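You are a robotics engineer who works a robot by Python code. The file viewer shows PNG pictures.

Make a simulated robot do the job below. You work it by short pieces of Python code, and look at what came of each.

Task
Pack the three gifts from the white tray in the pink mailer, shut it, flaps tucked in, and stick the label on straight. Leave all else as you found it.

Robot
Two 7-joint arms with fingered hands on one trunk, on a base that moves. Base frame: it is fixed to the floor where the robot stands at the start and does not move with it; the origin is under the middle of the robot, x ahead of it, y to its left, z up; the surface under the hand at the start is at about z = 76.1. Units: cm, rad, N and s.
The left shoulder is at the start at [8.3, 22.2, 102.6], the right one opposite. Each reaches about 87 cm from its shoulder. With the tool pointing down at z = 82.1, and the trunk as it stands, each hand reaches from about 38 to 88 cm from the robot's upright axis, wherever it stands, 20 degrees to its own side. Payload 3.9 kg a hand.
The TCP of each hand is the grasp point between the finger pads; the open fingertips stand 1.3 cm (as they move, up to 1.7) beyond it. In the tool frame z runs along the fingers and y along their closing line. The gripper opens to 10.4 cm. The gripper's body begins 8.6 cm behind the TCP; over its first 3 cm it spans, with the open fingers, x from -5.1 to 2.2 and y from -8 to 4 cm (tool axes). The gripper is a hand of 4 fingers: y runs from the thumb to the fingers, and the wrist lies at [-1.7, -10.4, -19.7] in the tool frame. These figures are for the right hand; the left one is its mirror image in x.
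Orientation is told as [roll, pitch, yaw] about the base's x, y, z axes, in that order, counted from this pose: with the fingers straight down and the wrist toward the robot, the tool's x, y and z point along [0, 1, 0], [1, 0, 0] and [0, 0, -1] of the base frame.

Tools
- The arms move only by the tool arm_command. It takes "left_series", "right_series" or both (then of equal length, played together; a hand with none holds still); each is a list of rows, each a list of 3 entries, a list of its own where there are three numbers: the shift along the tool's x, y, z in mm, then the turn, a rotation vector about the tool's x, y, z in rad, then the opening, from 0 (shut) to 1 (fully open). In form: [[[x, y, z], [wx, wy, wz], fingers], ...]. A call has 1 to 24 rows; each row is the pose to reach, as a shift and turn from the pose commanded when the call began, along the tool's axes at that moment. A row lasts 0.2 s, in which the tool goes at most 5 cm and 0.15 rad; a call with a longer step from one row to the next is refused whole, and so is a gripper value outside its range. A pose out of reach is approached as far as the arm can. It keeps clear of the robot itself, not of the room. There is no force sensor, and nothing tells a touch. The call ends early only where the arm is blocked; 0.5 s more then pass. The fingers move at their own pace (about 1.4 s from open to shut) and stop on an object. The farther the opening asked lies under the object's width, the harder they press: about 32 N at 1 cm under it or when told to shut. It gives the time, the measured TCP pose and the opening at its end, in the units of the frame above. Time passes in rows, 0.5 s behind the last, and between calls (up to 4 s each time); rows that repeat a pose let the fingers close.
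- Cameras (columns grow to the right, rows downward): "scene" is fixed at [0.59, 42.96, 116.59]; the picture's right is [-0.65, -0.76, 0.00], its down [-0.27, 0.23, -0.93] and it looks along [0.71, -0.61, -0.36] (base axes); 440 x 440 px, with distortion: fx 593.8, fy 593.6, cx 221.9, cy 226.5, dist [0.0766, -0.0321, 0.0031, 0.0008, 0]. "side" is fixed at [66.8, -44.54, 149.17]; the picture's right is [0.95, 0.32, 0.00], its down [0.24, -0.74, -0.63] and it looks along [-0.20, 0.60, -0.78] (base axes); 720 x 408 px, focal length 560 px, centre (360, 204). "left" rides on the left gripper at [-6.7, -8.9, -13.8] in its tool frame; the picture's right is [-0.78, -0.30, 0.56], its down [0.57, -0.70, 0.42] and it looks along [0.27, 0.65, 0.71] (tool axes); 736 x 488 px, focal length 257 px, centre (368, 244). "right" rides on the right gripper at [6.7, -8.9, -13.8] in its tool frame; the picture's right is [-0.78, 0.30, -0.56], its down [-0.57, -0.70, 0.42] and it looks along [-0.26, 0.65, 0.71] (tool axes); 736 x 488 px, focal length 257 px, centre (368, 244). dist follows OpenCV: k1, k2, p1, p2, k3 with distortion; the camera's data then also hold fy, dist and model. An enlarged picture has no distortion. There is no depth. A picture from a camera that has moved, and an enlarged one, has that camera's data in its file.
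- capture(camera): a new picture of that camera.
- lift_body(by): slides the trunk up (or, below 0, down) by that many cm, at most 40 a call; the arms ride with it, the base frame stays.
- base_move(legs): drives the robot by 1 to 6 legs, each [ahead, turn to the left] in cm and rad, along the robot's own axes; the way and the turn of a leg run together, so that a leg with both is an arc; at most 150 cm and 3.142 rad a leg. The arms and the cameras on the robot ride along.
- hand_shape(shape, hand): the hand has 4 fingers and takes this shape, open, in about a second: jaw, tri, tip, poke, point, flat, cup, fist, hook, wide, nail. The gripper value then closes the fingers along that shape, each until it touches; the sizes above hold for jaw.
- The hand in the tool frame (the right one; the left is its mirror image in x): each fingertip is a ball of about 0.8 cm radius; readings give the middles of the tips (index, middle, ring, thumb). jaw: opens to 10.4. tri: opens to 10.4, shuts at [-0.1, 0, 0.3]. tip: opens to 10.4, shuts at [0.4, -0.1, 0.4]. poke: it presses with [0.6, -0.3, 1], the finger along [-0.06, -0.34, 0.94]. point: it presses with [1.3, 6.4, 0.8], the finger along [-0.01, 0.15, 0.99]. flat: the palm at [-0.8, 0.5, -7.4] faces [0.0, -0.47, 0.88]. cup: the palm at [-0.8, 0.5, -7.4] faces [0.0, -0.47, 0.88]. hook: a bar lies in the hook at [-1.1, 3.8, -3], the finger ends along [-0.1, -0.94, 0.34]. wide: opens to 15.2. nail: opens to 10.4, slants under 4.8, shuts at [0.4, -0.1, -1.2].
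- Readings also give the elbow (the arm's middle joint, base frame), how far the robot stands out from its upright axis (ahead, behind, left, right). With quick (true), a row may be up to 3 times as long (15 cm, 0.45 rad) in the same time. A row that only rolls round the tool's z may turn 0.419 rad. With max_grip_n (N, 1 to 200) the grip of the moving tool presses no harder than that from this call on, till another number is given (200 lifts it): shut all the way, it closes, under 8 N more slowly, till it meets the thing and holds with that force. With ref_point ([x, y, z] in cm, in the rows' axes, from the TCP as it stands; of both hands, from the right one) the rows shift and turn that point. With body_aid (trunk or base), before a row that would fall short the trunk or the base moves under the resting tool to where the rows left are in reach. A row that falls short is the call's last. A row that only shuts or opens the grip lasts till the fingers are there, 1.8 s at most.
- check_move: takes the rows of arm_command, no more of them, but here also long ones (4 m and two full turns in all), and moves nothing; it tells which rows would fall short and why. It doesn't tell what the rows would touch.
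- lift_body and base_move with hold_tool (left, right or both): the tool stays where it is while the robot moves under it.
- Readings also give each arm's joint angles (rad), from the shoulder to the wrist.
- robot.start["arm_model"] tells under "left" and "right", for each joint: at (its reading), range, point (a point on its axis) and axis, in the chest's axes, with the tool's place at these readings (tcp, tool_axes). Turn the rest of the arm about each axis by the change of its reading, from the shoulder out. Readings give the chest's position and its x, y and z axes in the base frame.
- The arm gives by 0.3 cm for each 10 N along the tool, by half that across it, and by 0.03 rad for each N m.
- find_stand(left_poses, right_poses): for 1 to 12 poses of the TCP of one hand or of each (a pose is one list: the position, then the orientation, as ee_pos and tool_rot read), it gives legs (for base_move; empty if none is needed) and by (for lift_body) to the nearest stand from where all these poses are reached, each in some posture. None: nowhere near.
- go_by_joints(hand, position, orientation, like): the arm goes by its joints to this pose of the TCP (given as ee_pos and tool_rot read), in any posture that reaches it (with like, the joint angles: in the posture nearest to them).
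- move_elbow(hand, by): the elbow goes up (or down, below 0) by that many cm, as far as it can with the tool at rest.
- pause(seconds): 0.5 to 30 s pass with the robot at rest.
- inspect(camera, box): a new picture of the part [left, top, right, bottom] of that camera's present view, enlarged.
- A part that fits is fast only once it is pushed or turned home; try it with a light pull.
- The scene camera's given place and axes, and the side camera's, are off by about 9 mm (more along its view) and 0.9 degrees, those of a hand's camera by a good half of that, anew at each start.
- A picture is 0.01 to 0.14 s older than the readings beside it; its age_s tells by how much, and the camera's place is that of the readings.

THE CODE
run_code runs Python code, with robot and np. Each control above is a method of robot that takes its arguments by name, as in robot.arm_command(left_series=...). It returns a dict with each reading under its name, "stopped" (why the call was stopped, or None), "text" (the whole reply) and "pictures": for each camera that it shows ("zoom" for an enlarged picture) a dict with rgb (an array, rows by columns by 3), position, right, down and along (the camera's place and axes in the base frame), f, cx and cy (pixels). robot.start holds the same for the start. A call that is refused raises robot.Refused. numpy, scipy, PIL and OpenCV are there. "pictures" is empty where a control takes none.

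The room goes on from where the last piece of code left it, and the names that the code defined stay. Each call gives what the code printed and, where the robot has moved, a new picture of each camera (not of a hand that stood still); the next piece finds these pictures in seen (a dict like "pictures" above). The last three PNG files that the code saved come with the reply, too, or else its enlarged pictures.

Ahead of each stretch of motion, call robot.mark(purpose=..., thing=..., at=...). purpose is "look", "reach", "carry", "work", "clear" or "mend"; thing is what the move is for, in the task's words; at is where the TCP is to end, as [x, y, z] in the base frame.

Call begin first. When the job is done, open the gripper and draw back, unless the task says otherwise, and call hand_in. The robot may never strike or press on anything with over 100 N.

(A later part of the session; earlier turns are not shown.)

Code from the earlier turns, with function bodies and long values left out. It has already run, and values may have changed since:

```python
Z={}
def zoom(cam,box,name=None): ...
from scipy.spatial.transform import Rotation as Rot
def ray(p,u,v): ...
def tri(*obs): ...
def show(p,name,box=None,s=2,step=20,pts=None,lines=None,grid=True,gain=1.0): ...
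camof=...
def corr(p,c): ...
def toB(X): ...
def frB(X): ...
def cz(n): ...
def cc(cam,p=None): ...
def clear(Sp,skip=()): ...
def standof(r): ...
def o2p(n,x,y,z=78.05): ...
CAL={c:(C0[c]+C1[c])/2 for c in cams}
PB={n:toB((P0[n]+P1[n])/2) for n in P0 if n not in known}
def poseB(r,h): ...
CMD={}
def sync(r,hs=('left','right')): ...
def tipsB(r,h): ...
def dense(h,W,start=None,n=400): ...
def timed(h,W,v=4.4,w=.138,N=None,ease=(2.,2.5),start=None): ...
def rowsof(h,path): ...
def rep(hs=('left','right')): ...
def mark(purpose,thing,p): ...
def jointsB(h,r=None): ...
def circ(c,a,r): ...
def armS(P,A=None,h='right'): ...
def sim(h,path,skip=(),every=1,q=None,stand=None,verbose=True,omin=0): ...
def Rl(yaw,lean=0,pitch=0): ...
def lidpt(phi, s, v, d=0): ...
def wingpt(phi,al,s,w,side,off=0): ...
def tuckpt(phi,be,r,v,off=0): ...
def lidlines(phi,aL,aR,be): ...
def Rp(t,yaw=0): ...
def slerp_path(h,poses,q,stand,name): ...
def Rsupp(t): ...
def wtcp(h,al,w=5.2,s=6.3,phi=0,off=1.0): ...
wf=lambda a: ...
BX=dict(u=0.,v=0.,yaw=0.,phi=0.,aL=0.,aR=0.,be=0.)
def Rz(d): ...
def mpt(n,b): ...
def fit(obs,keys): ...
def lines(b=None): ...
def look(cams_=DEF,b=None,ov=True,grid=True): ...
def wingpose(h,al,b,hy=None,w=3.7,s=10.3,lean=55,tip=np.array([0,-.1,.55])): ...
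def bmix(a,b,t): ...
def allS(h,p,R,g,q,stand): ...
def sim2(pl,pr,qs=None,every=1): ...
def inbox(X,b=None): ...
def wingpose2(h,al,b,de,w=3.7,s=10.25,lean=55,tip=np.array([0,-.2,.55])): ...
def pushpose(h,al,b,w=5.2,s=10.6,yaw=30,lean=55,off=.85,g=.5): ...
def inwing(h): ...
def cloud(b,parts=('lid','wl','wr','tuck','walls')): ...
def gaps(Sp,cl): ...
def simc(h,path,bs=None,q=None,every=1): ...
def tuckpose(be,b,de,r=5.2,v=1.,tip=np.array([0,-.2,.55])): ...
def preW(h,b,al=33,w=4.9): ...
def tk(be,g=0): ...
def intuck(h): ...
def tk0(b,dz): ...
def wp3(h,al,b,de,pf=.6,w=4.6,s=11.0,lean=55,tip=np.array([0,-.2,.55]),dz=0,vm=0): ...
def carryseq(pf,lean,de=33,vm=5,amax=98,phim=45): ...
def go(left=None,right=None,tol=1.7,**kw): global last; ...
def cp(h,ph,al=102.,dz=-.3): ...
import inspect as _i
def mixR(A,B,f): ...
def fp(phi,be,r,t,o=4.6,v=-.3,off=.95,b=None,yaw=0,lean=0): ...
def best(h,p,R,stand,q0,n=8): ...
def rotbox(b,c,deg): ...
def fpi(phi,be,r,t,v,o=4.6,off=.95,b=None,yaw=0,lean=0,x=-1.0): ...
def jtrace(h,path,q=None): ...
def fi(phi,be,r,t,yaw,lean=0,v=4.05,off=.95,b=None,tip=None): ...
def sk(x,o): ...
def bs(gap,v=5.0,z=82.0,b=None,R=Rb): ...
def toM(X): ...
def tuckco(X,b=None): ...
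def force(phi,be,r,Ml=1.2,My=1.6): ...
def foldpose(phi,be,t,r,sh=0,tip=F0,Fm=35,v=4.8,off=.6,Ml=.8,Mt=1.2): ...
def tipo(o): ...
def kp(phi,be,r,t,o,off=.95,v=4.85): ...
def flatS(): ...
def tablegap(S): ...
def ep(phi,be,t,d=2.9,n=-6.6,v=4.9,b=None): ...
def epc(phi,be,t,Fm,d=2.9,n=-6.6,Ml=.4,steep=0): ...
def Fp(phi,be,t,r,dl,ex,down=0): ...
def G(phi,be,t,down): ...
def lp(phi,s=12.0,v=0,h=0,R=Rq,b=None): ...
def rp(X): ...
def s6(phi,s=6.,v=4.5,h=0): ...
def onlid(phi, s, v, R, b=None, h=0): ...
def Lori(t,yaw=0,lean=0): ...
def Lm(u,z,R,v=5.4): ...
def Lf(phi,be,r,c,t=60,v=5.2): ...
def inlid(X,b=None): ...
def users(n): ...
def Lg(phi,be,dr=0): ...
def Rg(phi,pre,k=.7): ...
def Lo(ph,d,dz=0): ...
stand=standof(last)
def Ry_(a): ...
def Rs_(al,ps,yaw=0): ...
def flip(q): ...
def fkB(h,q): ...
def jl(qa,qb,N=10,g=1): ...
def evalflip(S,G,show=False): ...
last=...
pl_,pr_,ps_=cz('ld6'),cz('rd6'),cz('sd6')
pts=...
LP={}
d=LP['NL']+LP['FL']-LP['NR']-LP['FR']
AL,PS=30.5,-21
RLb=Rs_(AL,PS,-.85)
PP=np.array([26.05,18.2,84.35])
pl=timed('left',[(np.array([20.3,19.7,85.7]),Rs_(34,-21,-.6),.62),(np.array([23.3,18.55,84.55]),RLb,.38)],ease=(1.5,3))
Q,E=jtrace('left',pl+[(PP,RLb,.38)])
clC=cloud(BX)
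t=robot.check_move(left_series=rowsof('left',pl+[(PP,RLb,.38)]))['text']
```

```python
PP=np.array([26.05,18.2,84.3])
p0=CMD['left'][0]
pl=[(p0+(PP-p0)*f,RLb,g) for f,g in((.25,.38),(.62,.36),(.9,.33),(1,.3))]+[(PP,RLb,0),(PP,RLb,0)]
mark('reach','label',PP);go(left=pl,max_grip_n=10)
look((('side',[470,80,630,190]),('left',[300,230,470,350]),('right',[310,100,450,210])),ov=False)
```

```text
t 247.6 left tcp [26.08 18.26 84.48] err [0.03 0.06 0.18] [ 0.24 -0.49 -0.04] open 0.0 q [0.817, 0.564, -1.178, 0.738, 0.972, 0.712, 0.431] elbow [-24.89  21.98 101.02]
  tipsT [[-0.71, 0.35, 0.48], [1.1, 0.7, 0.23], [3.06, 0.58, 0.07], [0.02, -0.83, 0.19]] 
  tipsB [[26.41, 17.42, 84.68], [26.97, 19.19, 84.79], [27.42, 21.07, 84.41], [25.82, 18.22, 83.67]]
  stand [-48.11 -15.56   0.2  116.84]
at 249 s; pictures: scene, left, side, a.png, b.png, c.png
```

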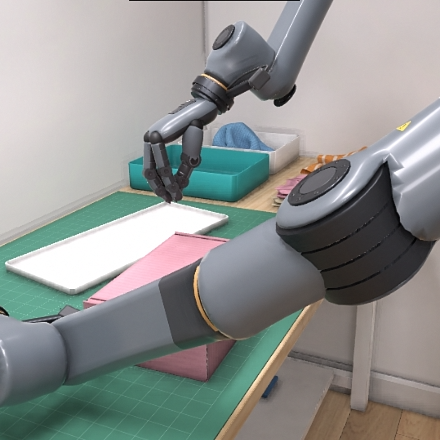

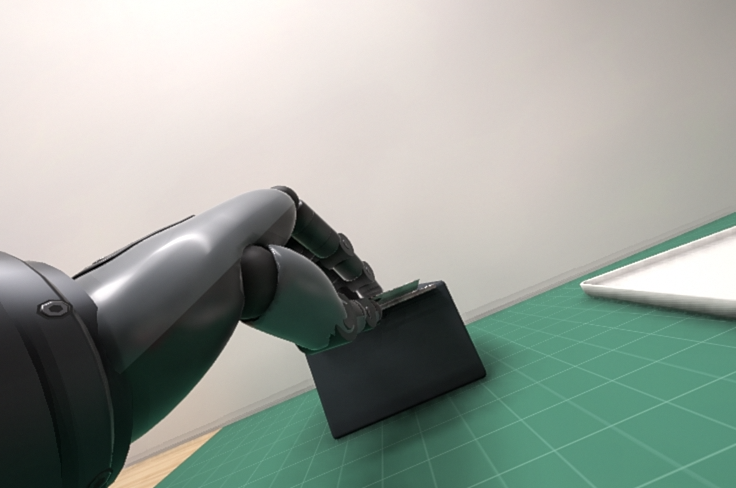

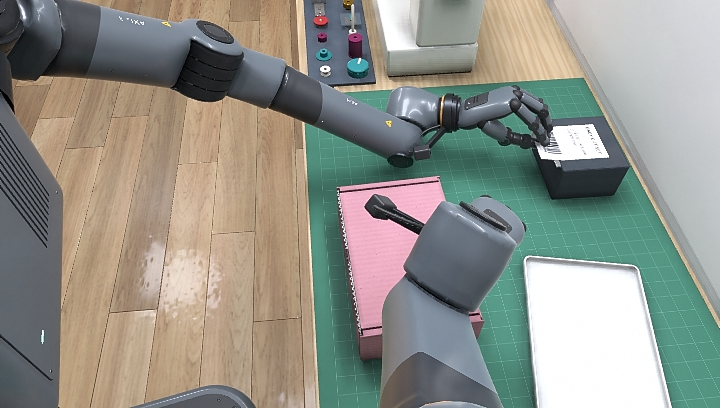

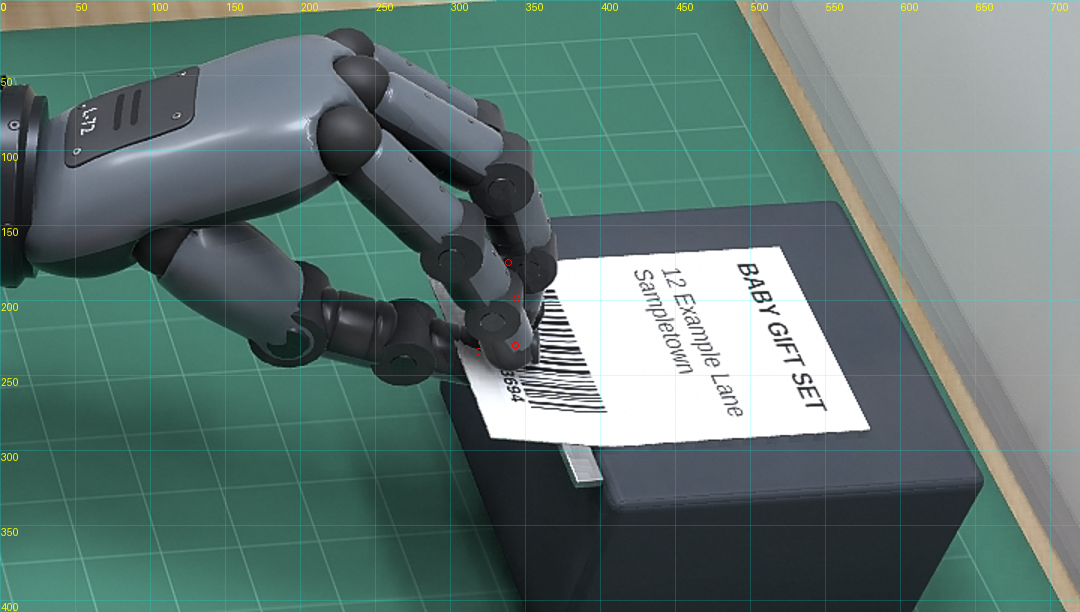

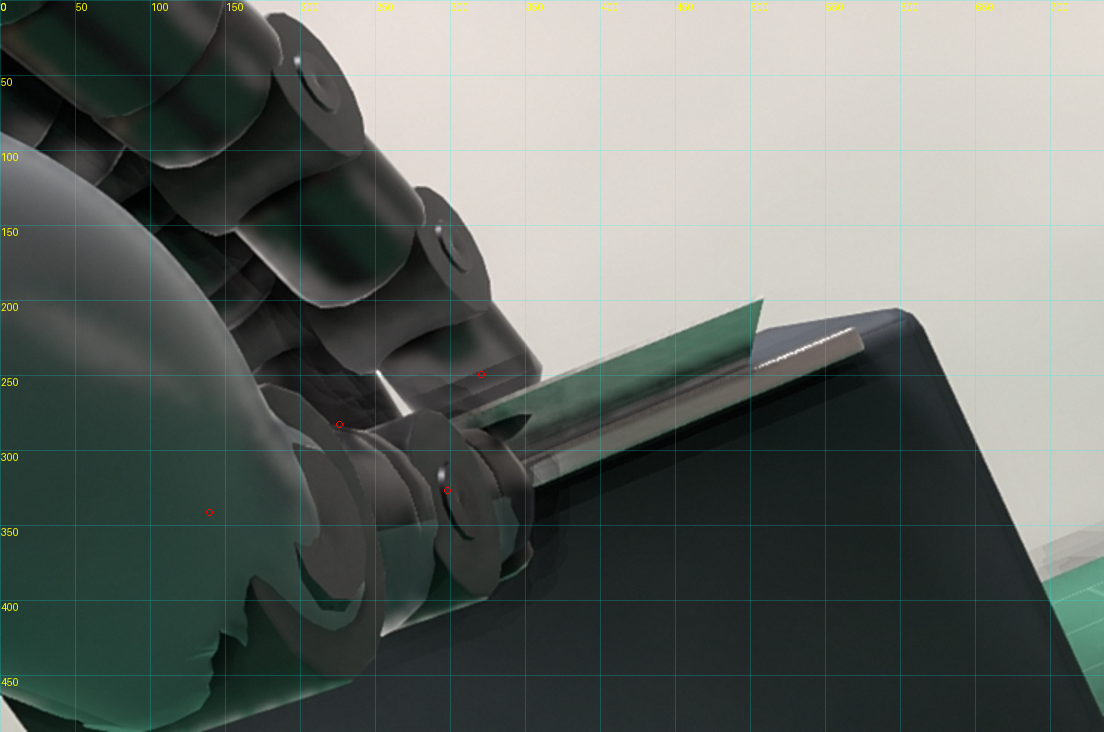

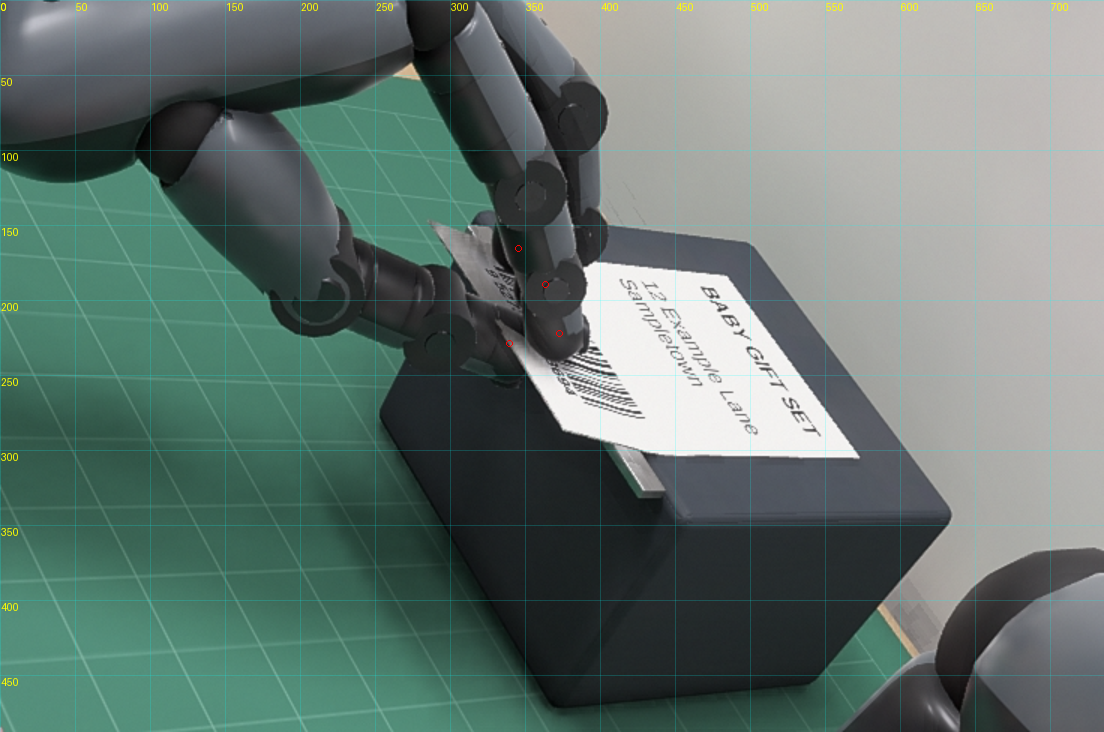

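```python
pl=[(PP+[.28*d,0,d],RLb,0) for d in(.3,.9,1.7,2.6,3.4,3.9)]
mark('work','label',pl[-1][0]);go(left=pl)
look((('side',[470,60,650,200]),('left',[300,220,510,400]),('right',[300,70,460,210])),ov=False)
```

```text
t 250.9 left tcp [27.07 18.18 88.15] err [-0.07 -0.02 -0.05] [ 0.01 -0.15  0.02] open 0.01 q [0.838, 0.653, -1.143, 0.895, 1.026, 0.606, 0.38] elbow [-25.16  23.86 102.51]
  tipsT [[-0.63, 0.51, 0.38], [1.1, 0.7, 0.23], [2.99, 0.46, 0.05], [-0.01, -0.72, 0.2]] 
  tipsB [[27.43, 17.45, 88.52], [27.97, 19.11, 88.45], [28.31, 20.93, 87.98], [26.87, 18.1, 87.44]]
  stand [-47.98 -15.76   0.2  116.86]
at 252 s; pictures: scene, left, side, a.png, b.png, c.png
```

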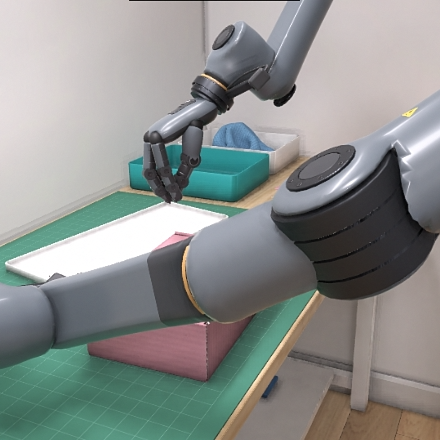

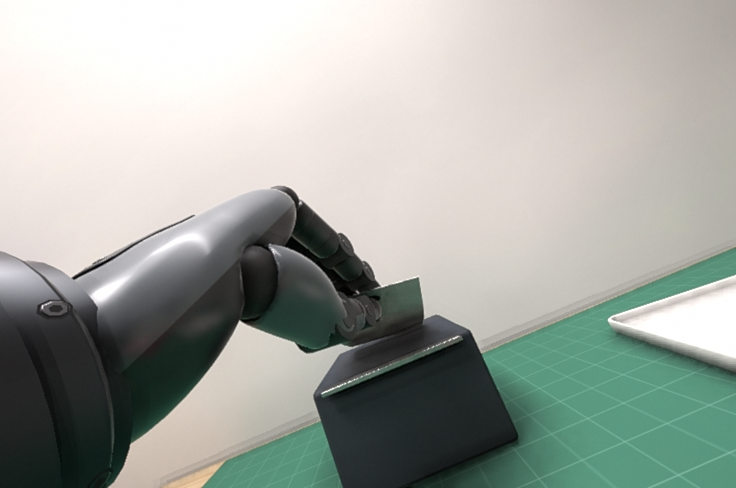

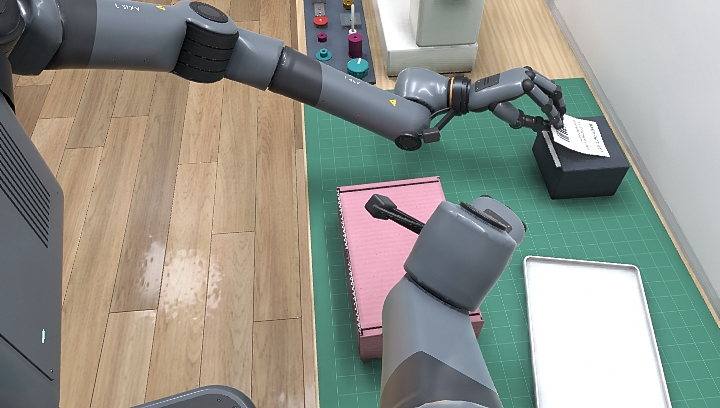

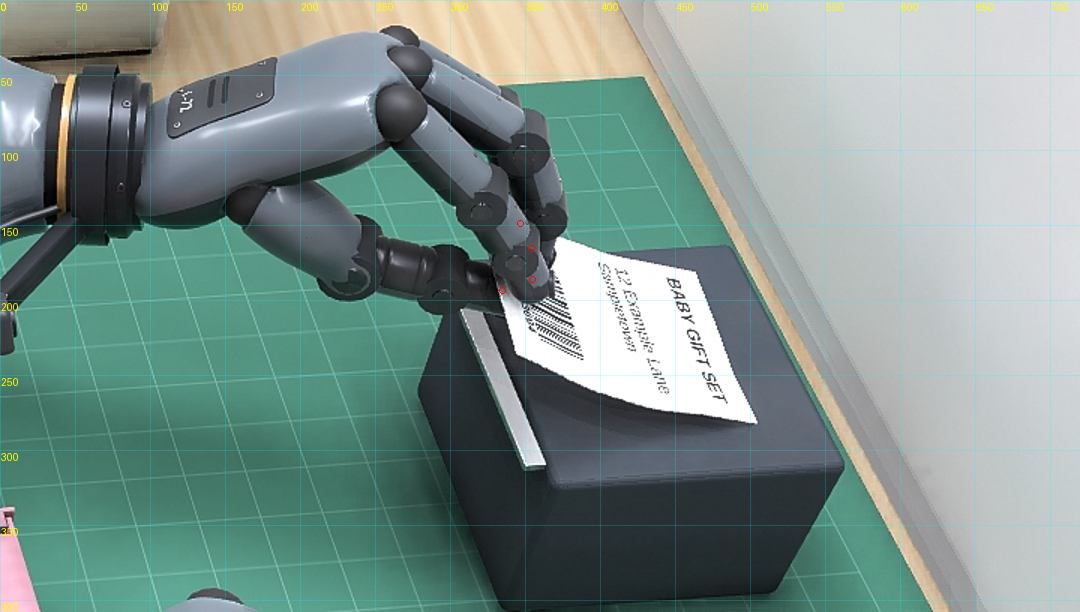

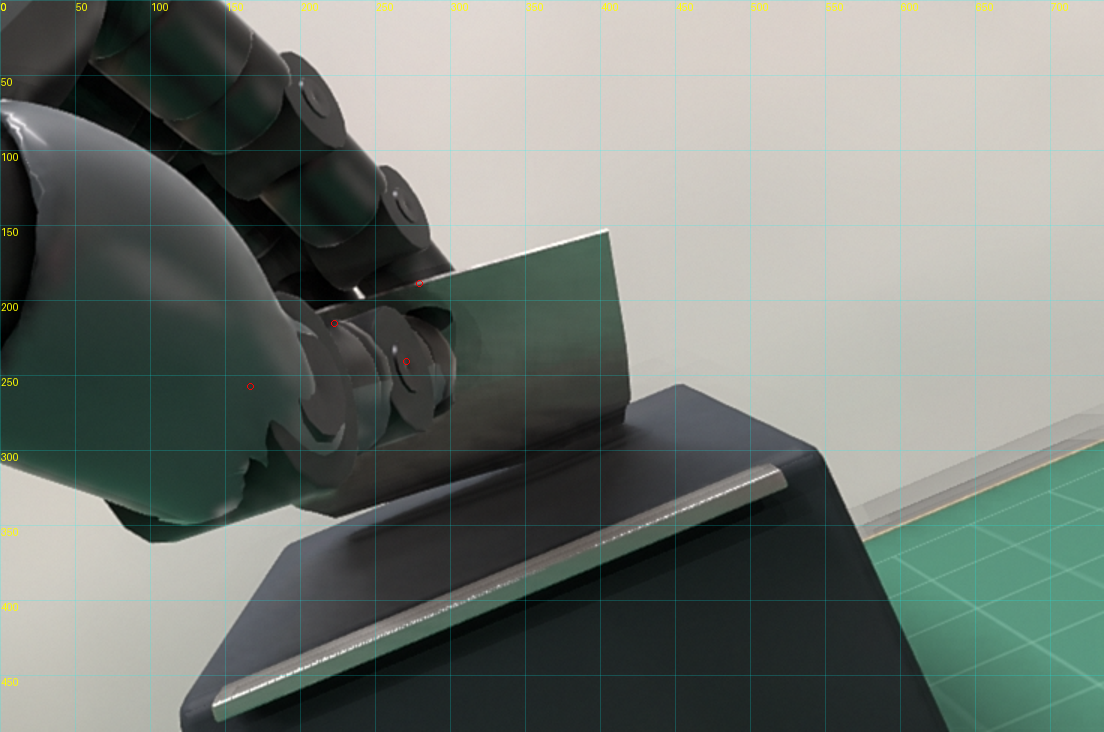

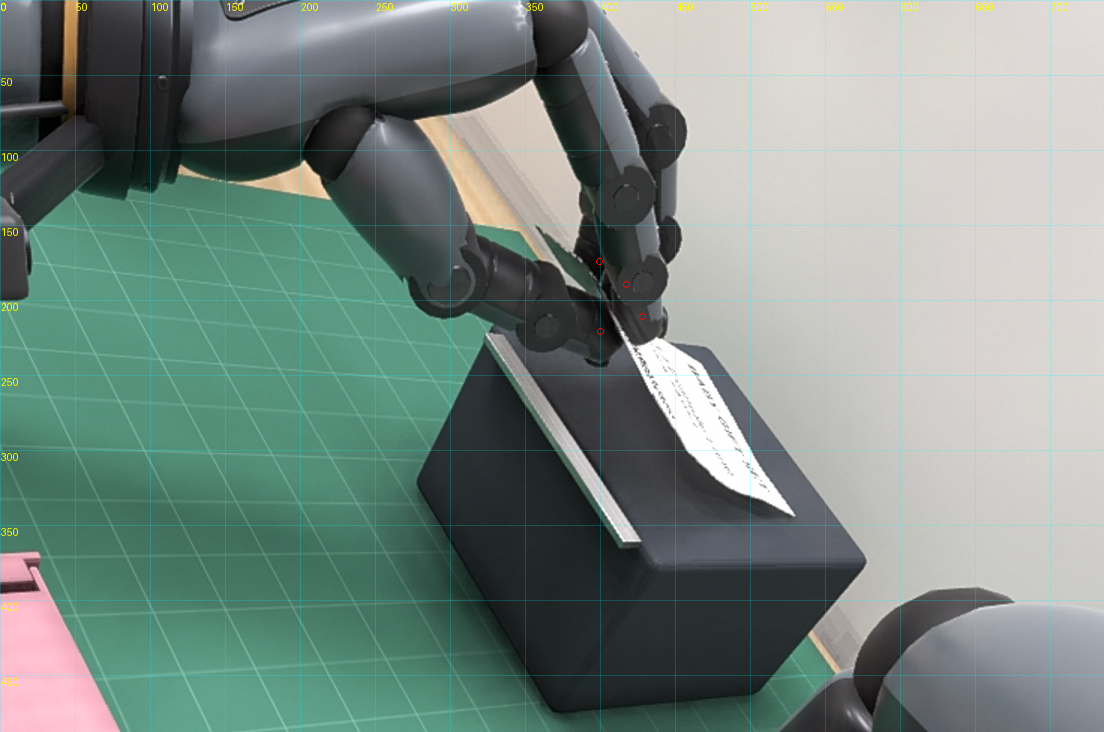

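```python
S_,L_,R_=Z['Lside'],Z['Lleft'],Z['Lright']
def T(*o):
    X,res=tri(*o);print(toB(X),res);return toB(X)
print('NR');T((S_,344,236),(L_,405,153))
print('FR');T((S_,504.5,281.5),(R_,530,344));T((S_,504.5,281.5),(R_,530,344),(L_,417,281))
print('FL');T((S_,463.5,181),(R_,470,242));T((S_,463.5,181),(R_,470,242),(L_,222,344))
look((('side',[535,100,625,165]),('right',[360,110,430,175]),('left',[335,265,445,355])),ov=False)
```

```text
NR
[25.93 14.31 88.14] [0.06, 0.06]
FR
[36.16 14.15 83.68] [0.01, 0.01]
[36.19 14.17 83.66] [0.01, 0.01, 0.0]
FL
[36.29 21.4  84.42] [0.02, 0.02]
[36.56 21.71 84.18] [0.08, 0.1, 0.06]
at 256 s; pictures: a.png, b.png, c.png
```

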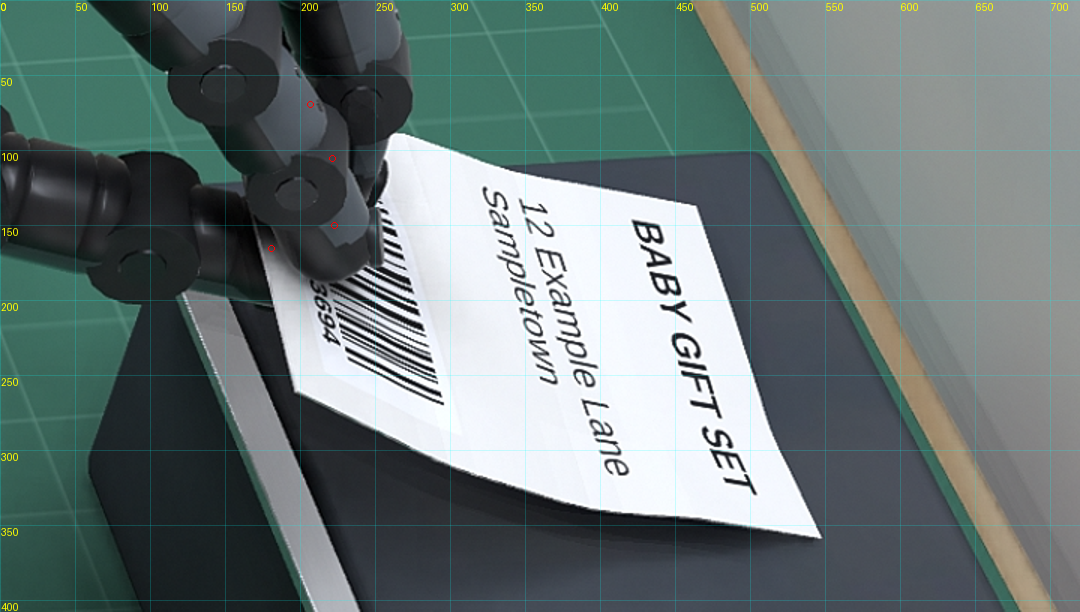

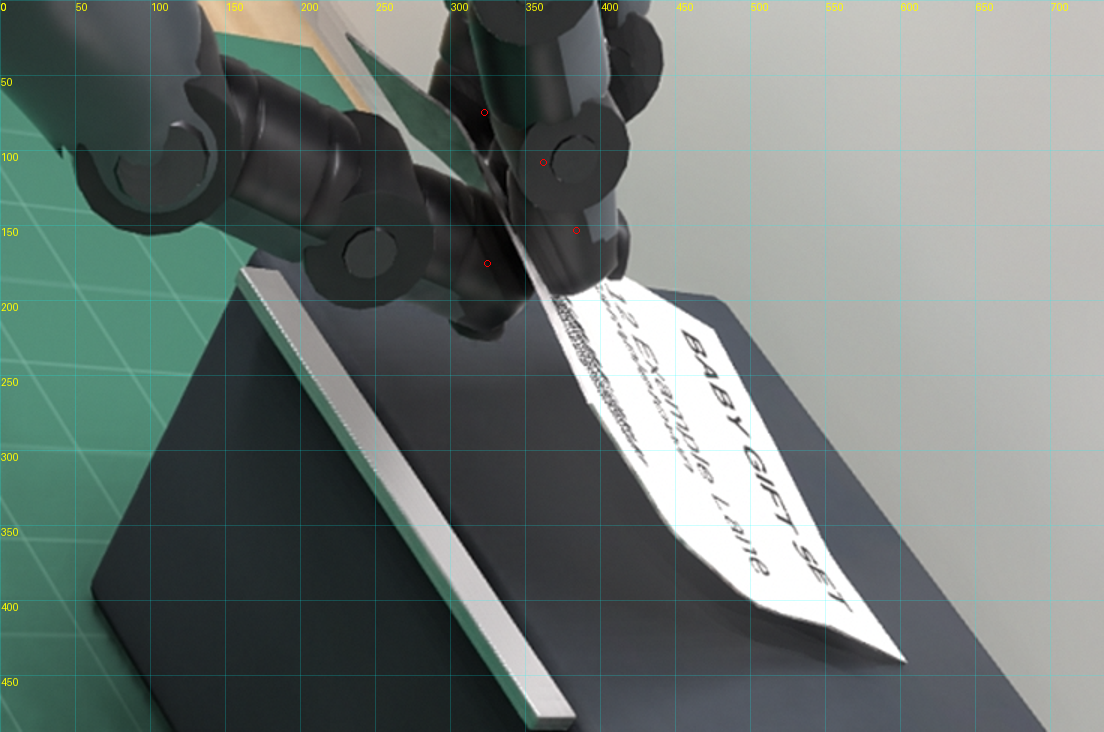

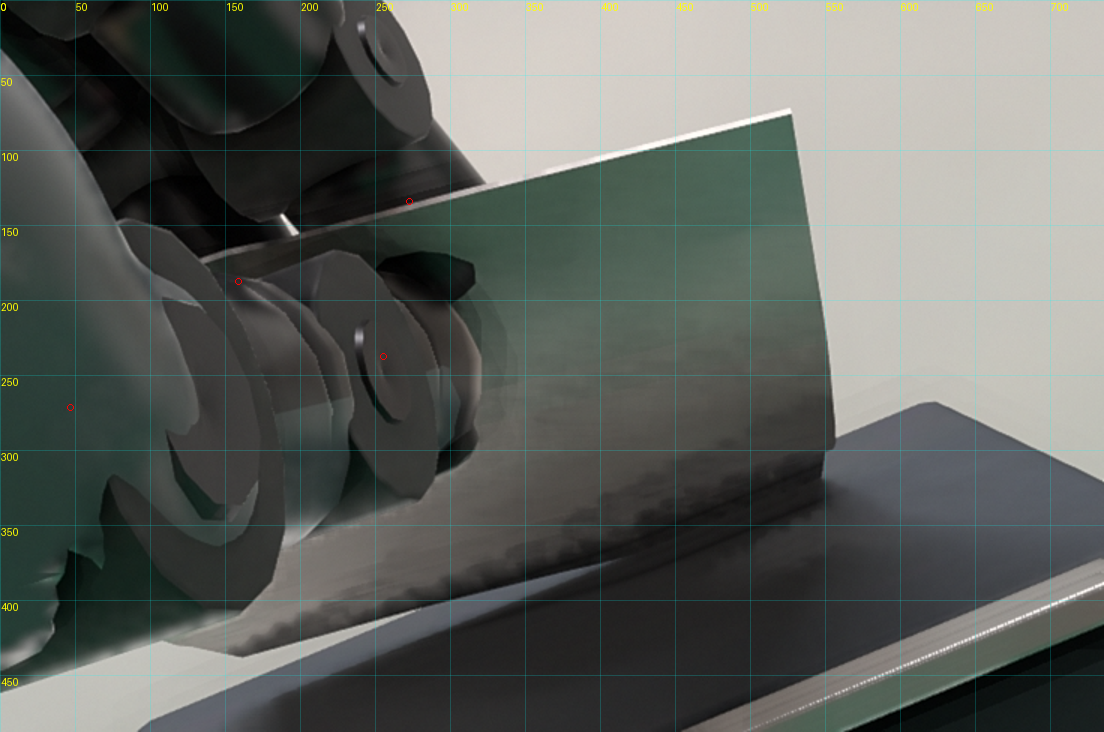

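```python
pl=[(np.array(p),RLb,0) for p in([27.3,18.15,88.7],[27.6,18.05,89.6],[27.95,17.9,90.8],[28.0,17.75,92.2],[27.4,17.5,93.6],[26.5,17.2,94.6],[26,17.0,95])]
mark('work','label',pl[-1][0]);go(left=pl)
look((('side',[480,40,660,200]),('left',[300,220,510,400]),('right',[310,20,500,200])),ov=False)
```

```text
t 257.8 left tcp [25.99 17.2  94.94] err [-0.01  0.2  -0.06] [ 0.01 -0.15  0.02] open 0.01 q [0.726, 0.785, -0.88, 1.271, 1.084, 0.342, 0.187] elbow [-28.79  27.64 102.7 ]
  tipsT [[-0.68, 0.41, 0.35], [1.1, 0.7, 0.23], [2.99, 0.46, 0.05], [-0.01, -0.72, 0.2]] 
  tipsB [[26.26, 16.43, 95.25], [26.88, 18.13, 95.24], [27.22, 19.95, 94.77], [25.78, 17.12, 94.23]]
  stand [-47.98 -15.76   0.2  116.86]
at 259 s; pictures: scene, left, side, a.png, b.png, c.png
```

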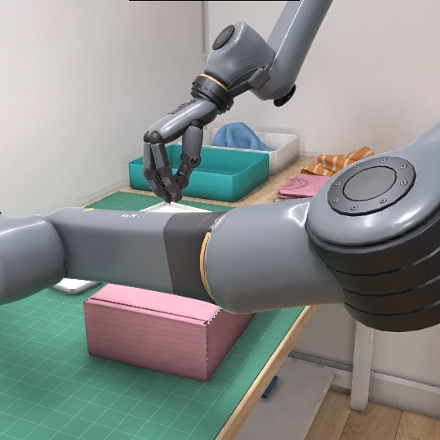

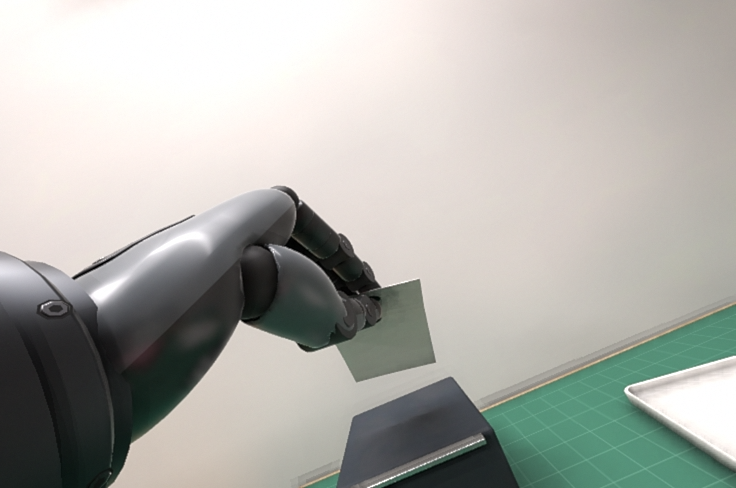

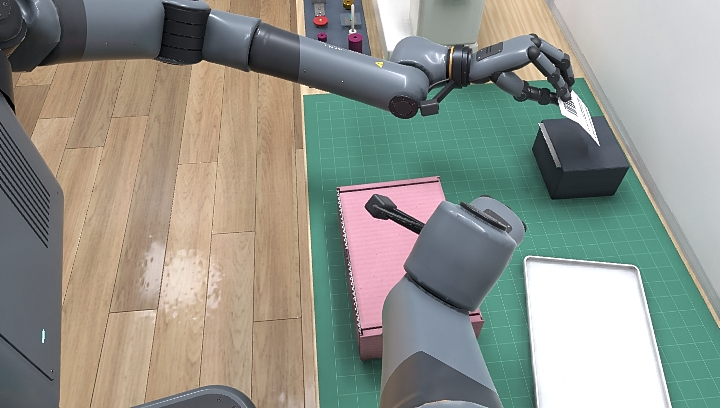

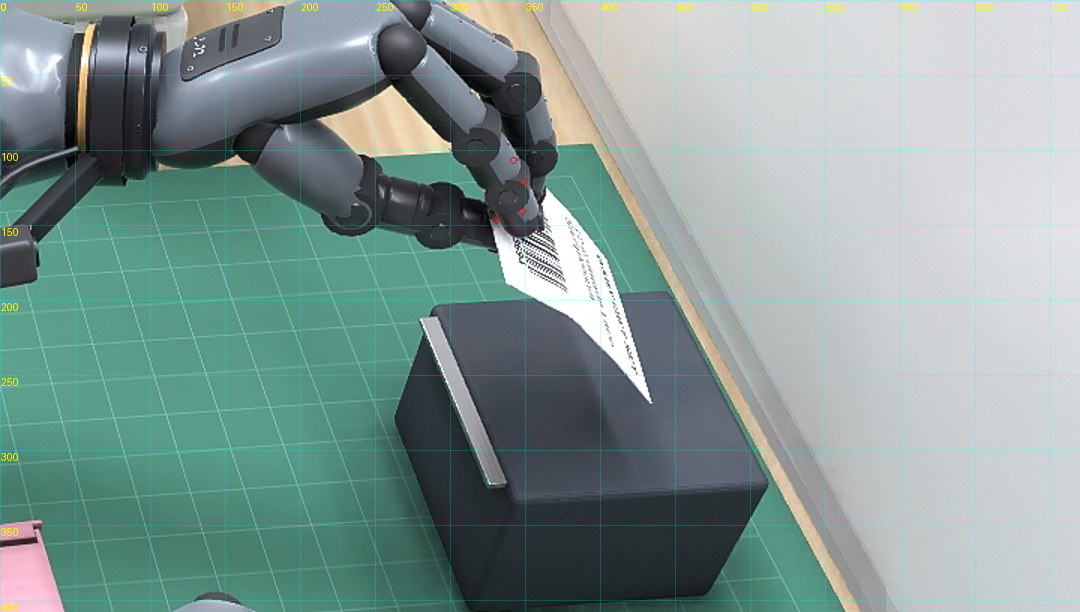

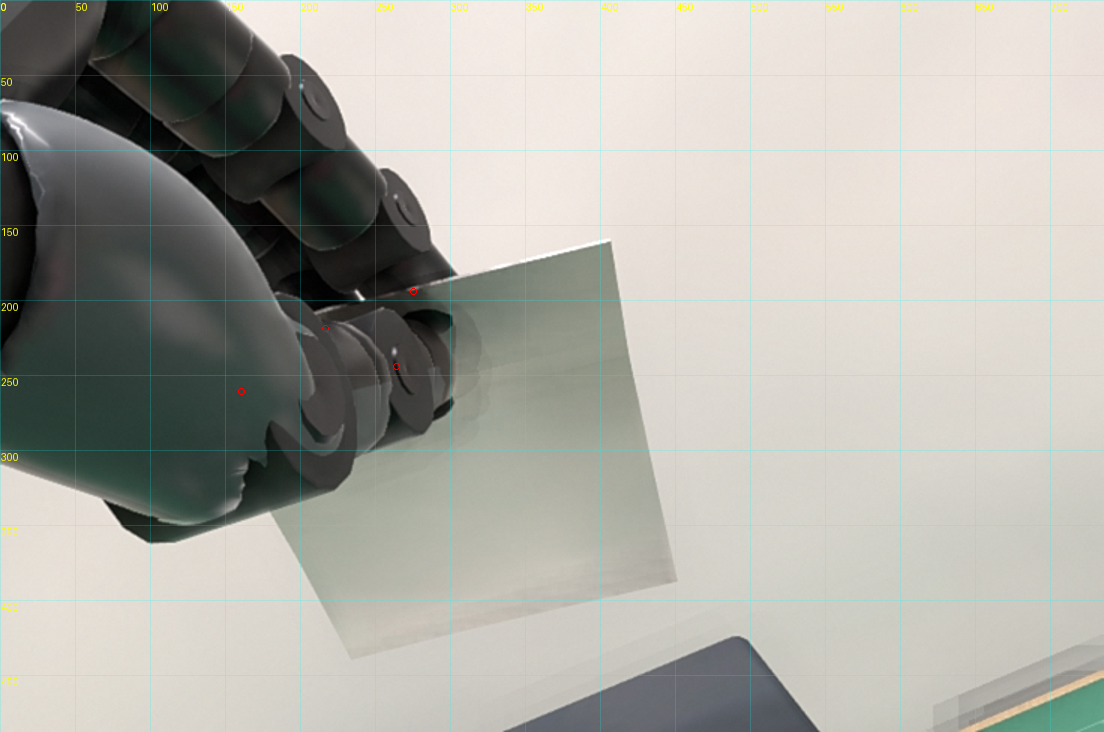

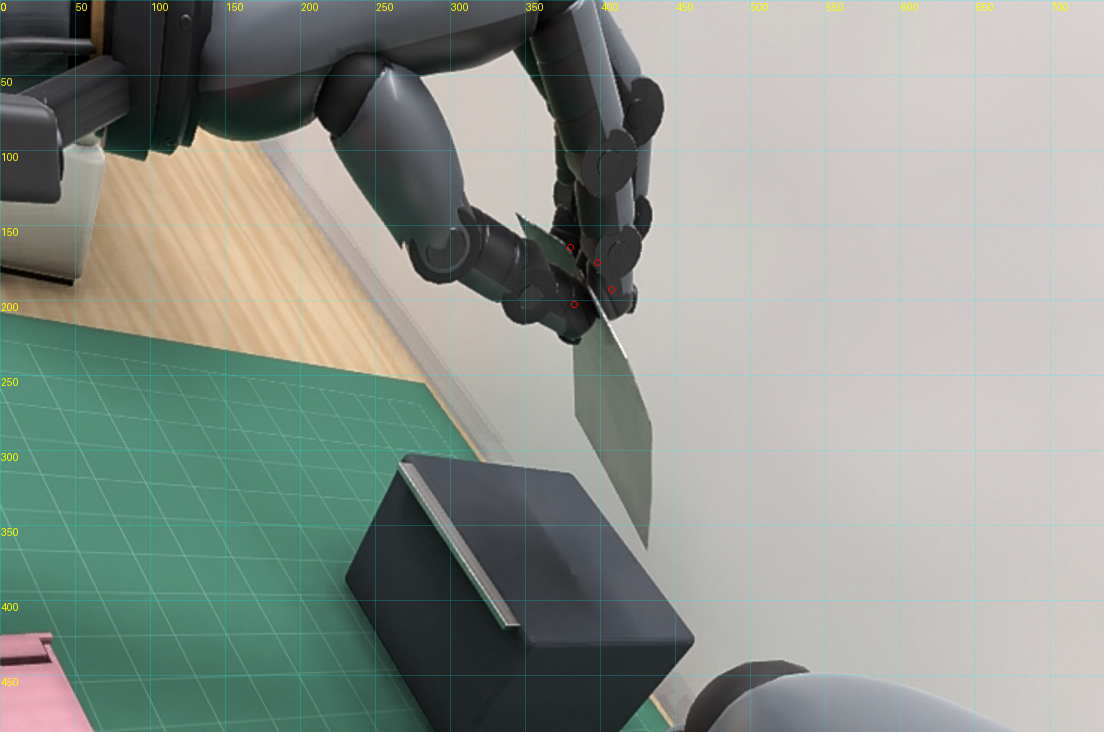

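```python
S_,L_,R_=Z['Lside'],Z['Lleft'],Z['Lright']
LH={}
LH['NR']=T((S_,337.5,189),(L_,407,160),(R_,417,238))
LH['FR']=T((S_,434,269),(L_,451,387),(R_,431.5,366))
LH['FL']=T((S_,404.5,173.5),(L_,234.5,439),(R_,383.5,277))
LH['K']=T((S_,381,212),(L_,419,236),(R_,434,283))
o,d=ray(R_,344,142);ts=np.linspace(20,60,4001);X=np.array([toB(o+d*t) for t in ts]);dd=np.abs(np.linalg.norm(X-LH['NR'],axis=1)-7.58);dd[X[:,1]<LH['NR'][1]]=9;LH['NL']=X[dd.argmin()];print('NL',LH['NL'])
pT,RT=poseB(last,'left')
for k,v in LH.items(): print(k,(v-pT).round(2))
e=LH['FL']-LH['FR'];print('far edge',e,np.linalg.norm(e),'yaw',np.degrees(np.arctan2(-e[0],e[1])),'roll',np.degrees(np.arcsin(e[2]/np.linalg.norm(e))))
e=LH['NL']-LH['NR'];print('near edge',e,'yaw',np.degrees(np.arctan2(-e[0],e[1])),'roll',np.degrees(np.arcsin(e[2]/np.linalg.norm(e))))
a=LH['K']-LH['NR'];b=LH['FR']-LH['K'];print(a,np.linalg.norm(a),b,np.linalg.norm(b))
```

```text
[24.71 13.17 94.78] [0.09, 0.08, 0.02]
[32.98 13.54 87.25] [0.09, 0.08, 0.02]
[33.49 20.96 88.2 ] [0.06, 0.08, 0.06]
[27.86 13.2  92.72] [0.09, 0.07, 0.03]
NL [24.96 20.74 95.02]
NR [-1.28 -4.03 -0.16]
FR [ 6.99 -3.66 -7.69]
FL [ 7.5   3.76 -6.74]
K [ 1.88 -4.   -2.22]
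NL [-1.03  3.54  0.08]
far edge [0.51 7.42 0.95] 7.500857795060126 yaw -3.9504069754234354 roll 7.281795740995718
near edge [0.25 7.57 0.24] yaw -1.9046841908657477 roll 1.8014571277376525
[ 3.16  0.03 -2.06] 3.7674829207461986 [ 5.11  0.34 -5.47] 7.492829795958505
at 259 s; pictures: none, as the robot has not moved
```

```python
def Rx_(a): return Rot.from_euler('x',a,degrees=True).as_matrix()
LT={k:(v-pT)@RT for k,v in LH.items()}      # label corners in the tool frame
Rc1=Rz(BX['yaw']+3.5)@Rx_(-6.5)@RLb
def lab(p,R): return {k:p+R@v for k,v in LT.items()}
Fm=(LT['FL']+LT['FR'])/2
P1=inbox([5.85,0,83.7+1.4])-Rc1@Fm
print(P1,{k:toM(v).round(2) for k,v in lab(P1,Rc1).items()})
pl=timed('left',[(np.array([17,14.5,96]),mixR(RLb,Rc1,.3),0),(np.array([3.5,6,95.3]),mixR(RLb,Rc1,.85),0),(P1,Rc1,0)],v=3.6,ease=(2,3.5))
qs=sim2(pl,[tuple(CMD['right'])]*len(pl))
_,_,_,SaR,ShR=allS('right',*CMD['right'],np.array(last['right_joint angles']),stand);SR=np.vstack([SaR,ShR])
print([round(float(min((np.linalg.norm(SR[:,:3]-x,axis=1)-SR[:,3]).min() for x in lab(c[0],c[1]).values())),1) for c in pl])
print(robot.check_move(left_series=rowsof('left',pl+[(inbox([-3.9,.1,85.8]),Rz(BX['yaw']+1.5)@RLb,0)]))['text'])
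```

```text
[-0.67  0.38 92.29] {'NR': array([-2.44, -3.76, 92.59]), 'FR': array([ 5.82, -3.75, 85.05]), 'FL': array([ 5.88,  3.75, 85.15]), 'K': array([ 0.71, -3.78, 90.53]), 'NL': array([-2.65,  3.79, 91.97])}
0 gap 17.5 [ 7. 16. 95.] | L e0.0 [ 0.68  0.8  -0.82  1.33  1.1   0.3   0.14] [-30.  28. 102.] | R e0.0 [ 1.88  1.04 -2.21  2.07  0.58 -0.32  1.71] [-10. -46. 130.]
1 gap 17.0 [ 5. 15. 96.] | L e0.0 [ 0.54  0.79 -0.66  1.49  1.14  0.2  -0.  ] [-33.  28. 100.] | R e0.0 [ 1.88  1.04 -2.21  2.07  0.58 -0.32  1.71] [-10. -46. 130.]
2 gap 16.8 [ 1. 14. 96.] | L e0.0 [ 0.34  0.69 -0.43  1.67  1.16  0.04 -0.19] [-37.  26.  96.] | R e0.0 [ 1.88  1.04 -2.21  2.07  0.58 -0.32  1.71] [-10. -46. 130.]
3 gap 16.9 [-2. 12. 96.] | L e0.0 [ 0.18  0.53 -0.26  1.82  1.09 -0.11 -0.28] [-40.  23.  93.] | R e0.0 [ 1.88  1.04 -2.21  2.07  0.58 -0.32  1.71] [-10. -46. 130.]
4 gap 15.2 [13. 12. 97.] | L e0.0 [ 0.06  0.41 -0.2   1.95  0.97 -0.18 -0.28] [-43.  19.  90.] | R e0.0 [ 1.88  1.04 -2.21  2.07  0.58 -0.32  1.71] [-10. -46. 130.]
5 gap 12.9 [10. 10. 97.] | L e0.0 [-0.06  0.32 -0.19  2.06  0.88 -0.22 -0.28] [-46.  16.  89.] | R e0.0 [ 1.88  1.04 -2.21  2.07  0.58 -0.32  1.71] [-10. -46. 130.]
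6 gap 10.8 [ 7.  8. 96.] | L e0.0 [-0.17  0.24 -0.22  2.16  0.8  -0.24 -0.29] [-49.  13.  89.] | R e0.0 [ 1.88  1.04 -2.21  2.07  0.58 -0.32  1.71] [-10. -46. 130.]
7 gap 9.2 [ 4.  6. 96.] | L e0.0 [-0.27  0.17 -0.27  2.24  0.74 -0.23 -0.31] [-52.  10.  89.] | R e0.0 [ 1.88  1.04 -2.21  2.07  0.58 -0.32  1.71] [-10. -46. 130.]
8 gap 8.0 [ 2.  3. 95.] | L e0.0 [-0.37  0.14 -0.35  2.28  0.69 -0.19 -0.36] [-54.   8.  89.] | R e0.0 [ 1.88  1.04 -2.21  2.07  0.58 -0.32  1.71] [-10. -46. 130.]
9 gap 7.2 [ 1.  1. 94.] | L e0.0 [-0.43  0.13 -0.41  2.29  0.68 -0.14 -0.4 ] [-56.   7.  90.] | R e0.0 [ 1.88  1.04 -2.21  2.07  0.58 -0.32  1.71] [-10. -46. 130.]
10 gap 6.9 [ 0.  0. 93.] | L e0.0 [-0.46  0.13 -0.45  2.28  0.67 -0.1  -0.42] [-57.   7.  90.] | R e0.0 [ 1.88  1.04 -2.21  2.07  0.58 -0.32  1.71] [-10. -46. 130.]
11 gap 6.8 [-0. -0. 93.] | L e0.0 [-0.47  0.13 -0.47  2.28  0.67 -0.09 -0.43] [-57.   7.  90.] | R e0.0 [ 1.88  1.04 -2.21  2.07  0.58 -0.32  1.71] [-10. -46. 130.]
[22.3, 20.3, 17.5, 14.9, 12.4, 10.2, 8.3, 6.5, 5.1, 4.4, 4.3, 4.3]
every row is in reach
left fingertips at the last pose, as now bent (base frame): [[55.7, -2.9, 86.1], [55.6, -1.1, 86.0], [54.8, 0.6, 85.7], [55.0, -2.5, 85.1]]
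at 261 s; pictures: scene, side
```

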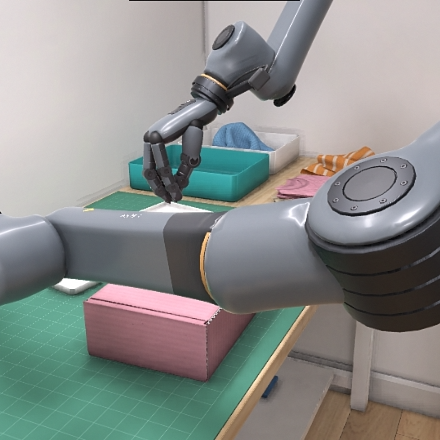

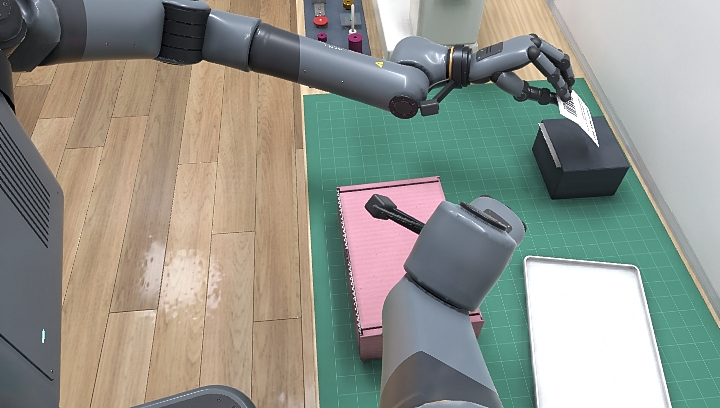

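```python
mark('carry','label',P1);go(left=pl)
def lookL(cs,pts_=None):
    for (c,bb),n in zip(cs,'abc'):
        p=cc(c,zoom(c,bb) if bb else robot.capture(camera=c)['pictures'][c]);Z['L'+c]=p
        tg=frB(inbox(np.array([[-5.55,-3.8,83.7],[5.85,-3.8,83.7],[5.85,3.8,83.7],[-5.55,3.8,83.7],[-5.55,-3.8,83.7]])))
        rim=frB(inbox(np.array([PB[k] for k in('FLt','FRt','BRt','BLt','FLt')])))
        show(p,n+'.png',s=2 if c=='scene' else 1.5,step=50,lines=[tg,rim],pts=pts_,grid=True)
lookL((('scene',[70,170,290,390]),('right',[80,150,420,420]),('left',[290,230,560,460])),frB(np.array(list(lab(*poseB(last,'left')).values()))))
```

```text
t 264.1 left tcp [-0.64  0.17 92.23] err [ 0.03 -0.21 -0.06] [ 0.09 -0.31  0.1 ] open 0.01 q [-0.463, 0.14, -0.482, 2.267, 0.59, -0.065, -0.351] elbow [-56.64   7.31  89.92]
  tipsT [[-0.68, 0.41, 0.35], [1.13, 0.63, 0.3], [2.99, 0.46, 0.05], [0.05, -0.69, 0.27]] 
  tipsB [[-0.3, -0.52, 92.63], [0.17, 1.21, 92.32], [0.3, 3.01, 91.76], [-0.74, 0.03, 91.51]]
  stand [-47.98 -15.76   0.2  116.88]
at 266 s; pictures: scene, left, side, a.png, b.png, c.png
```

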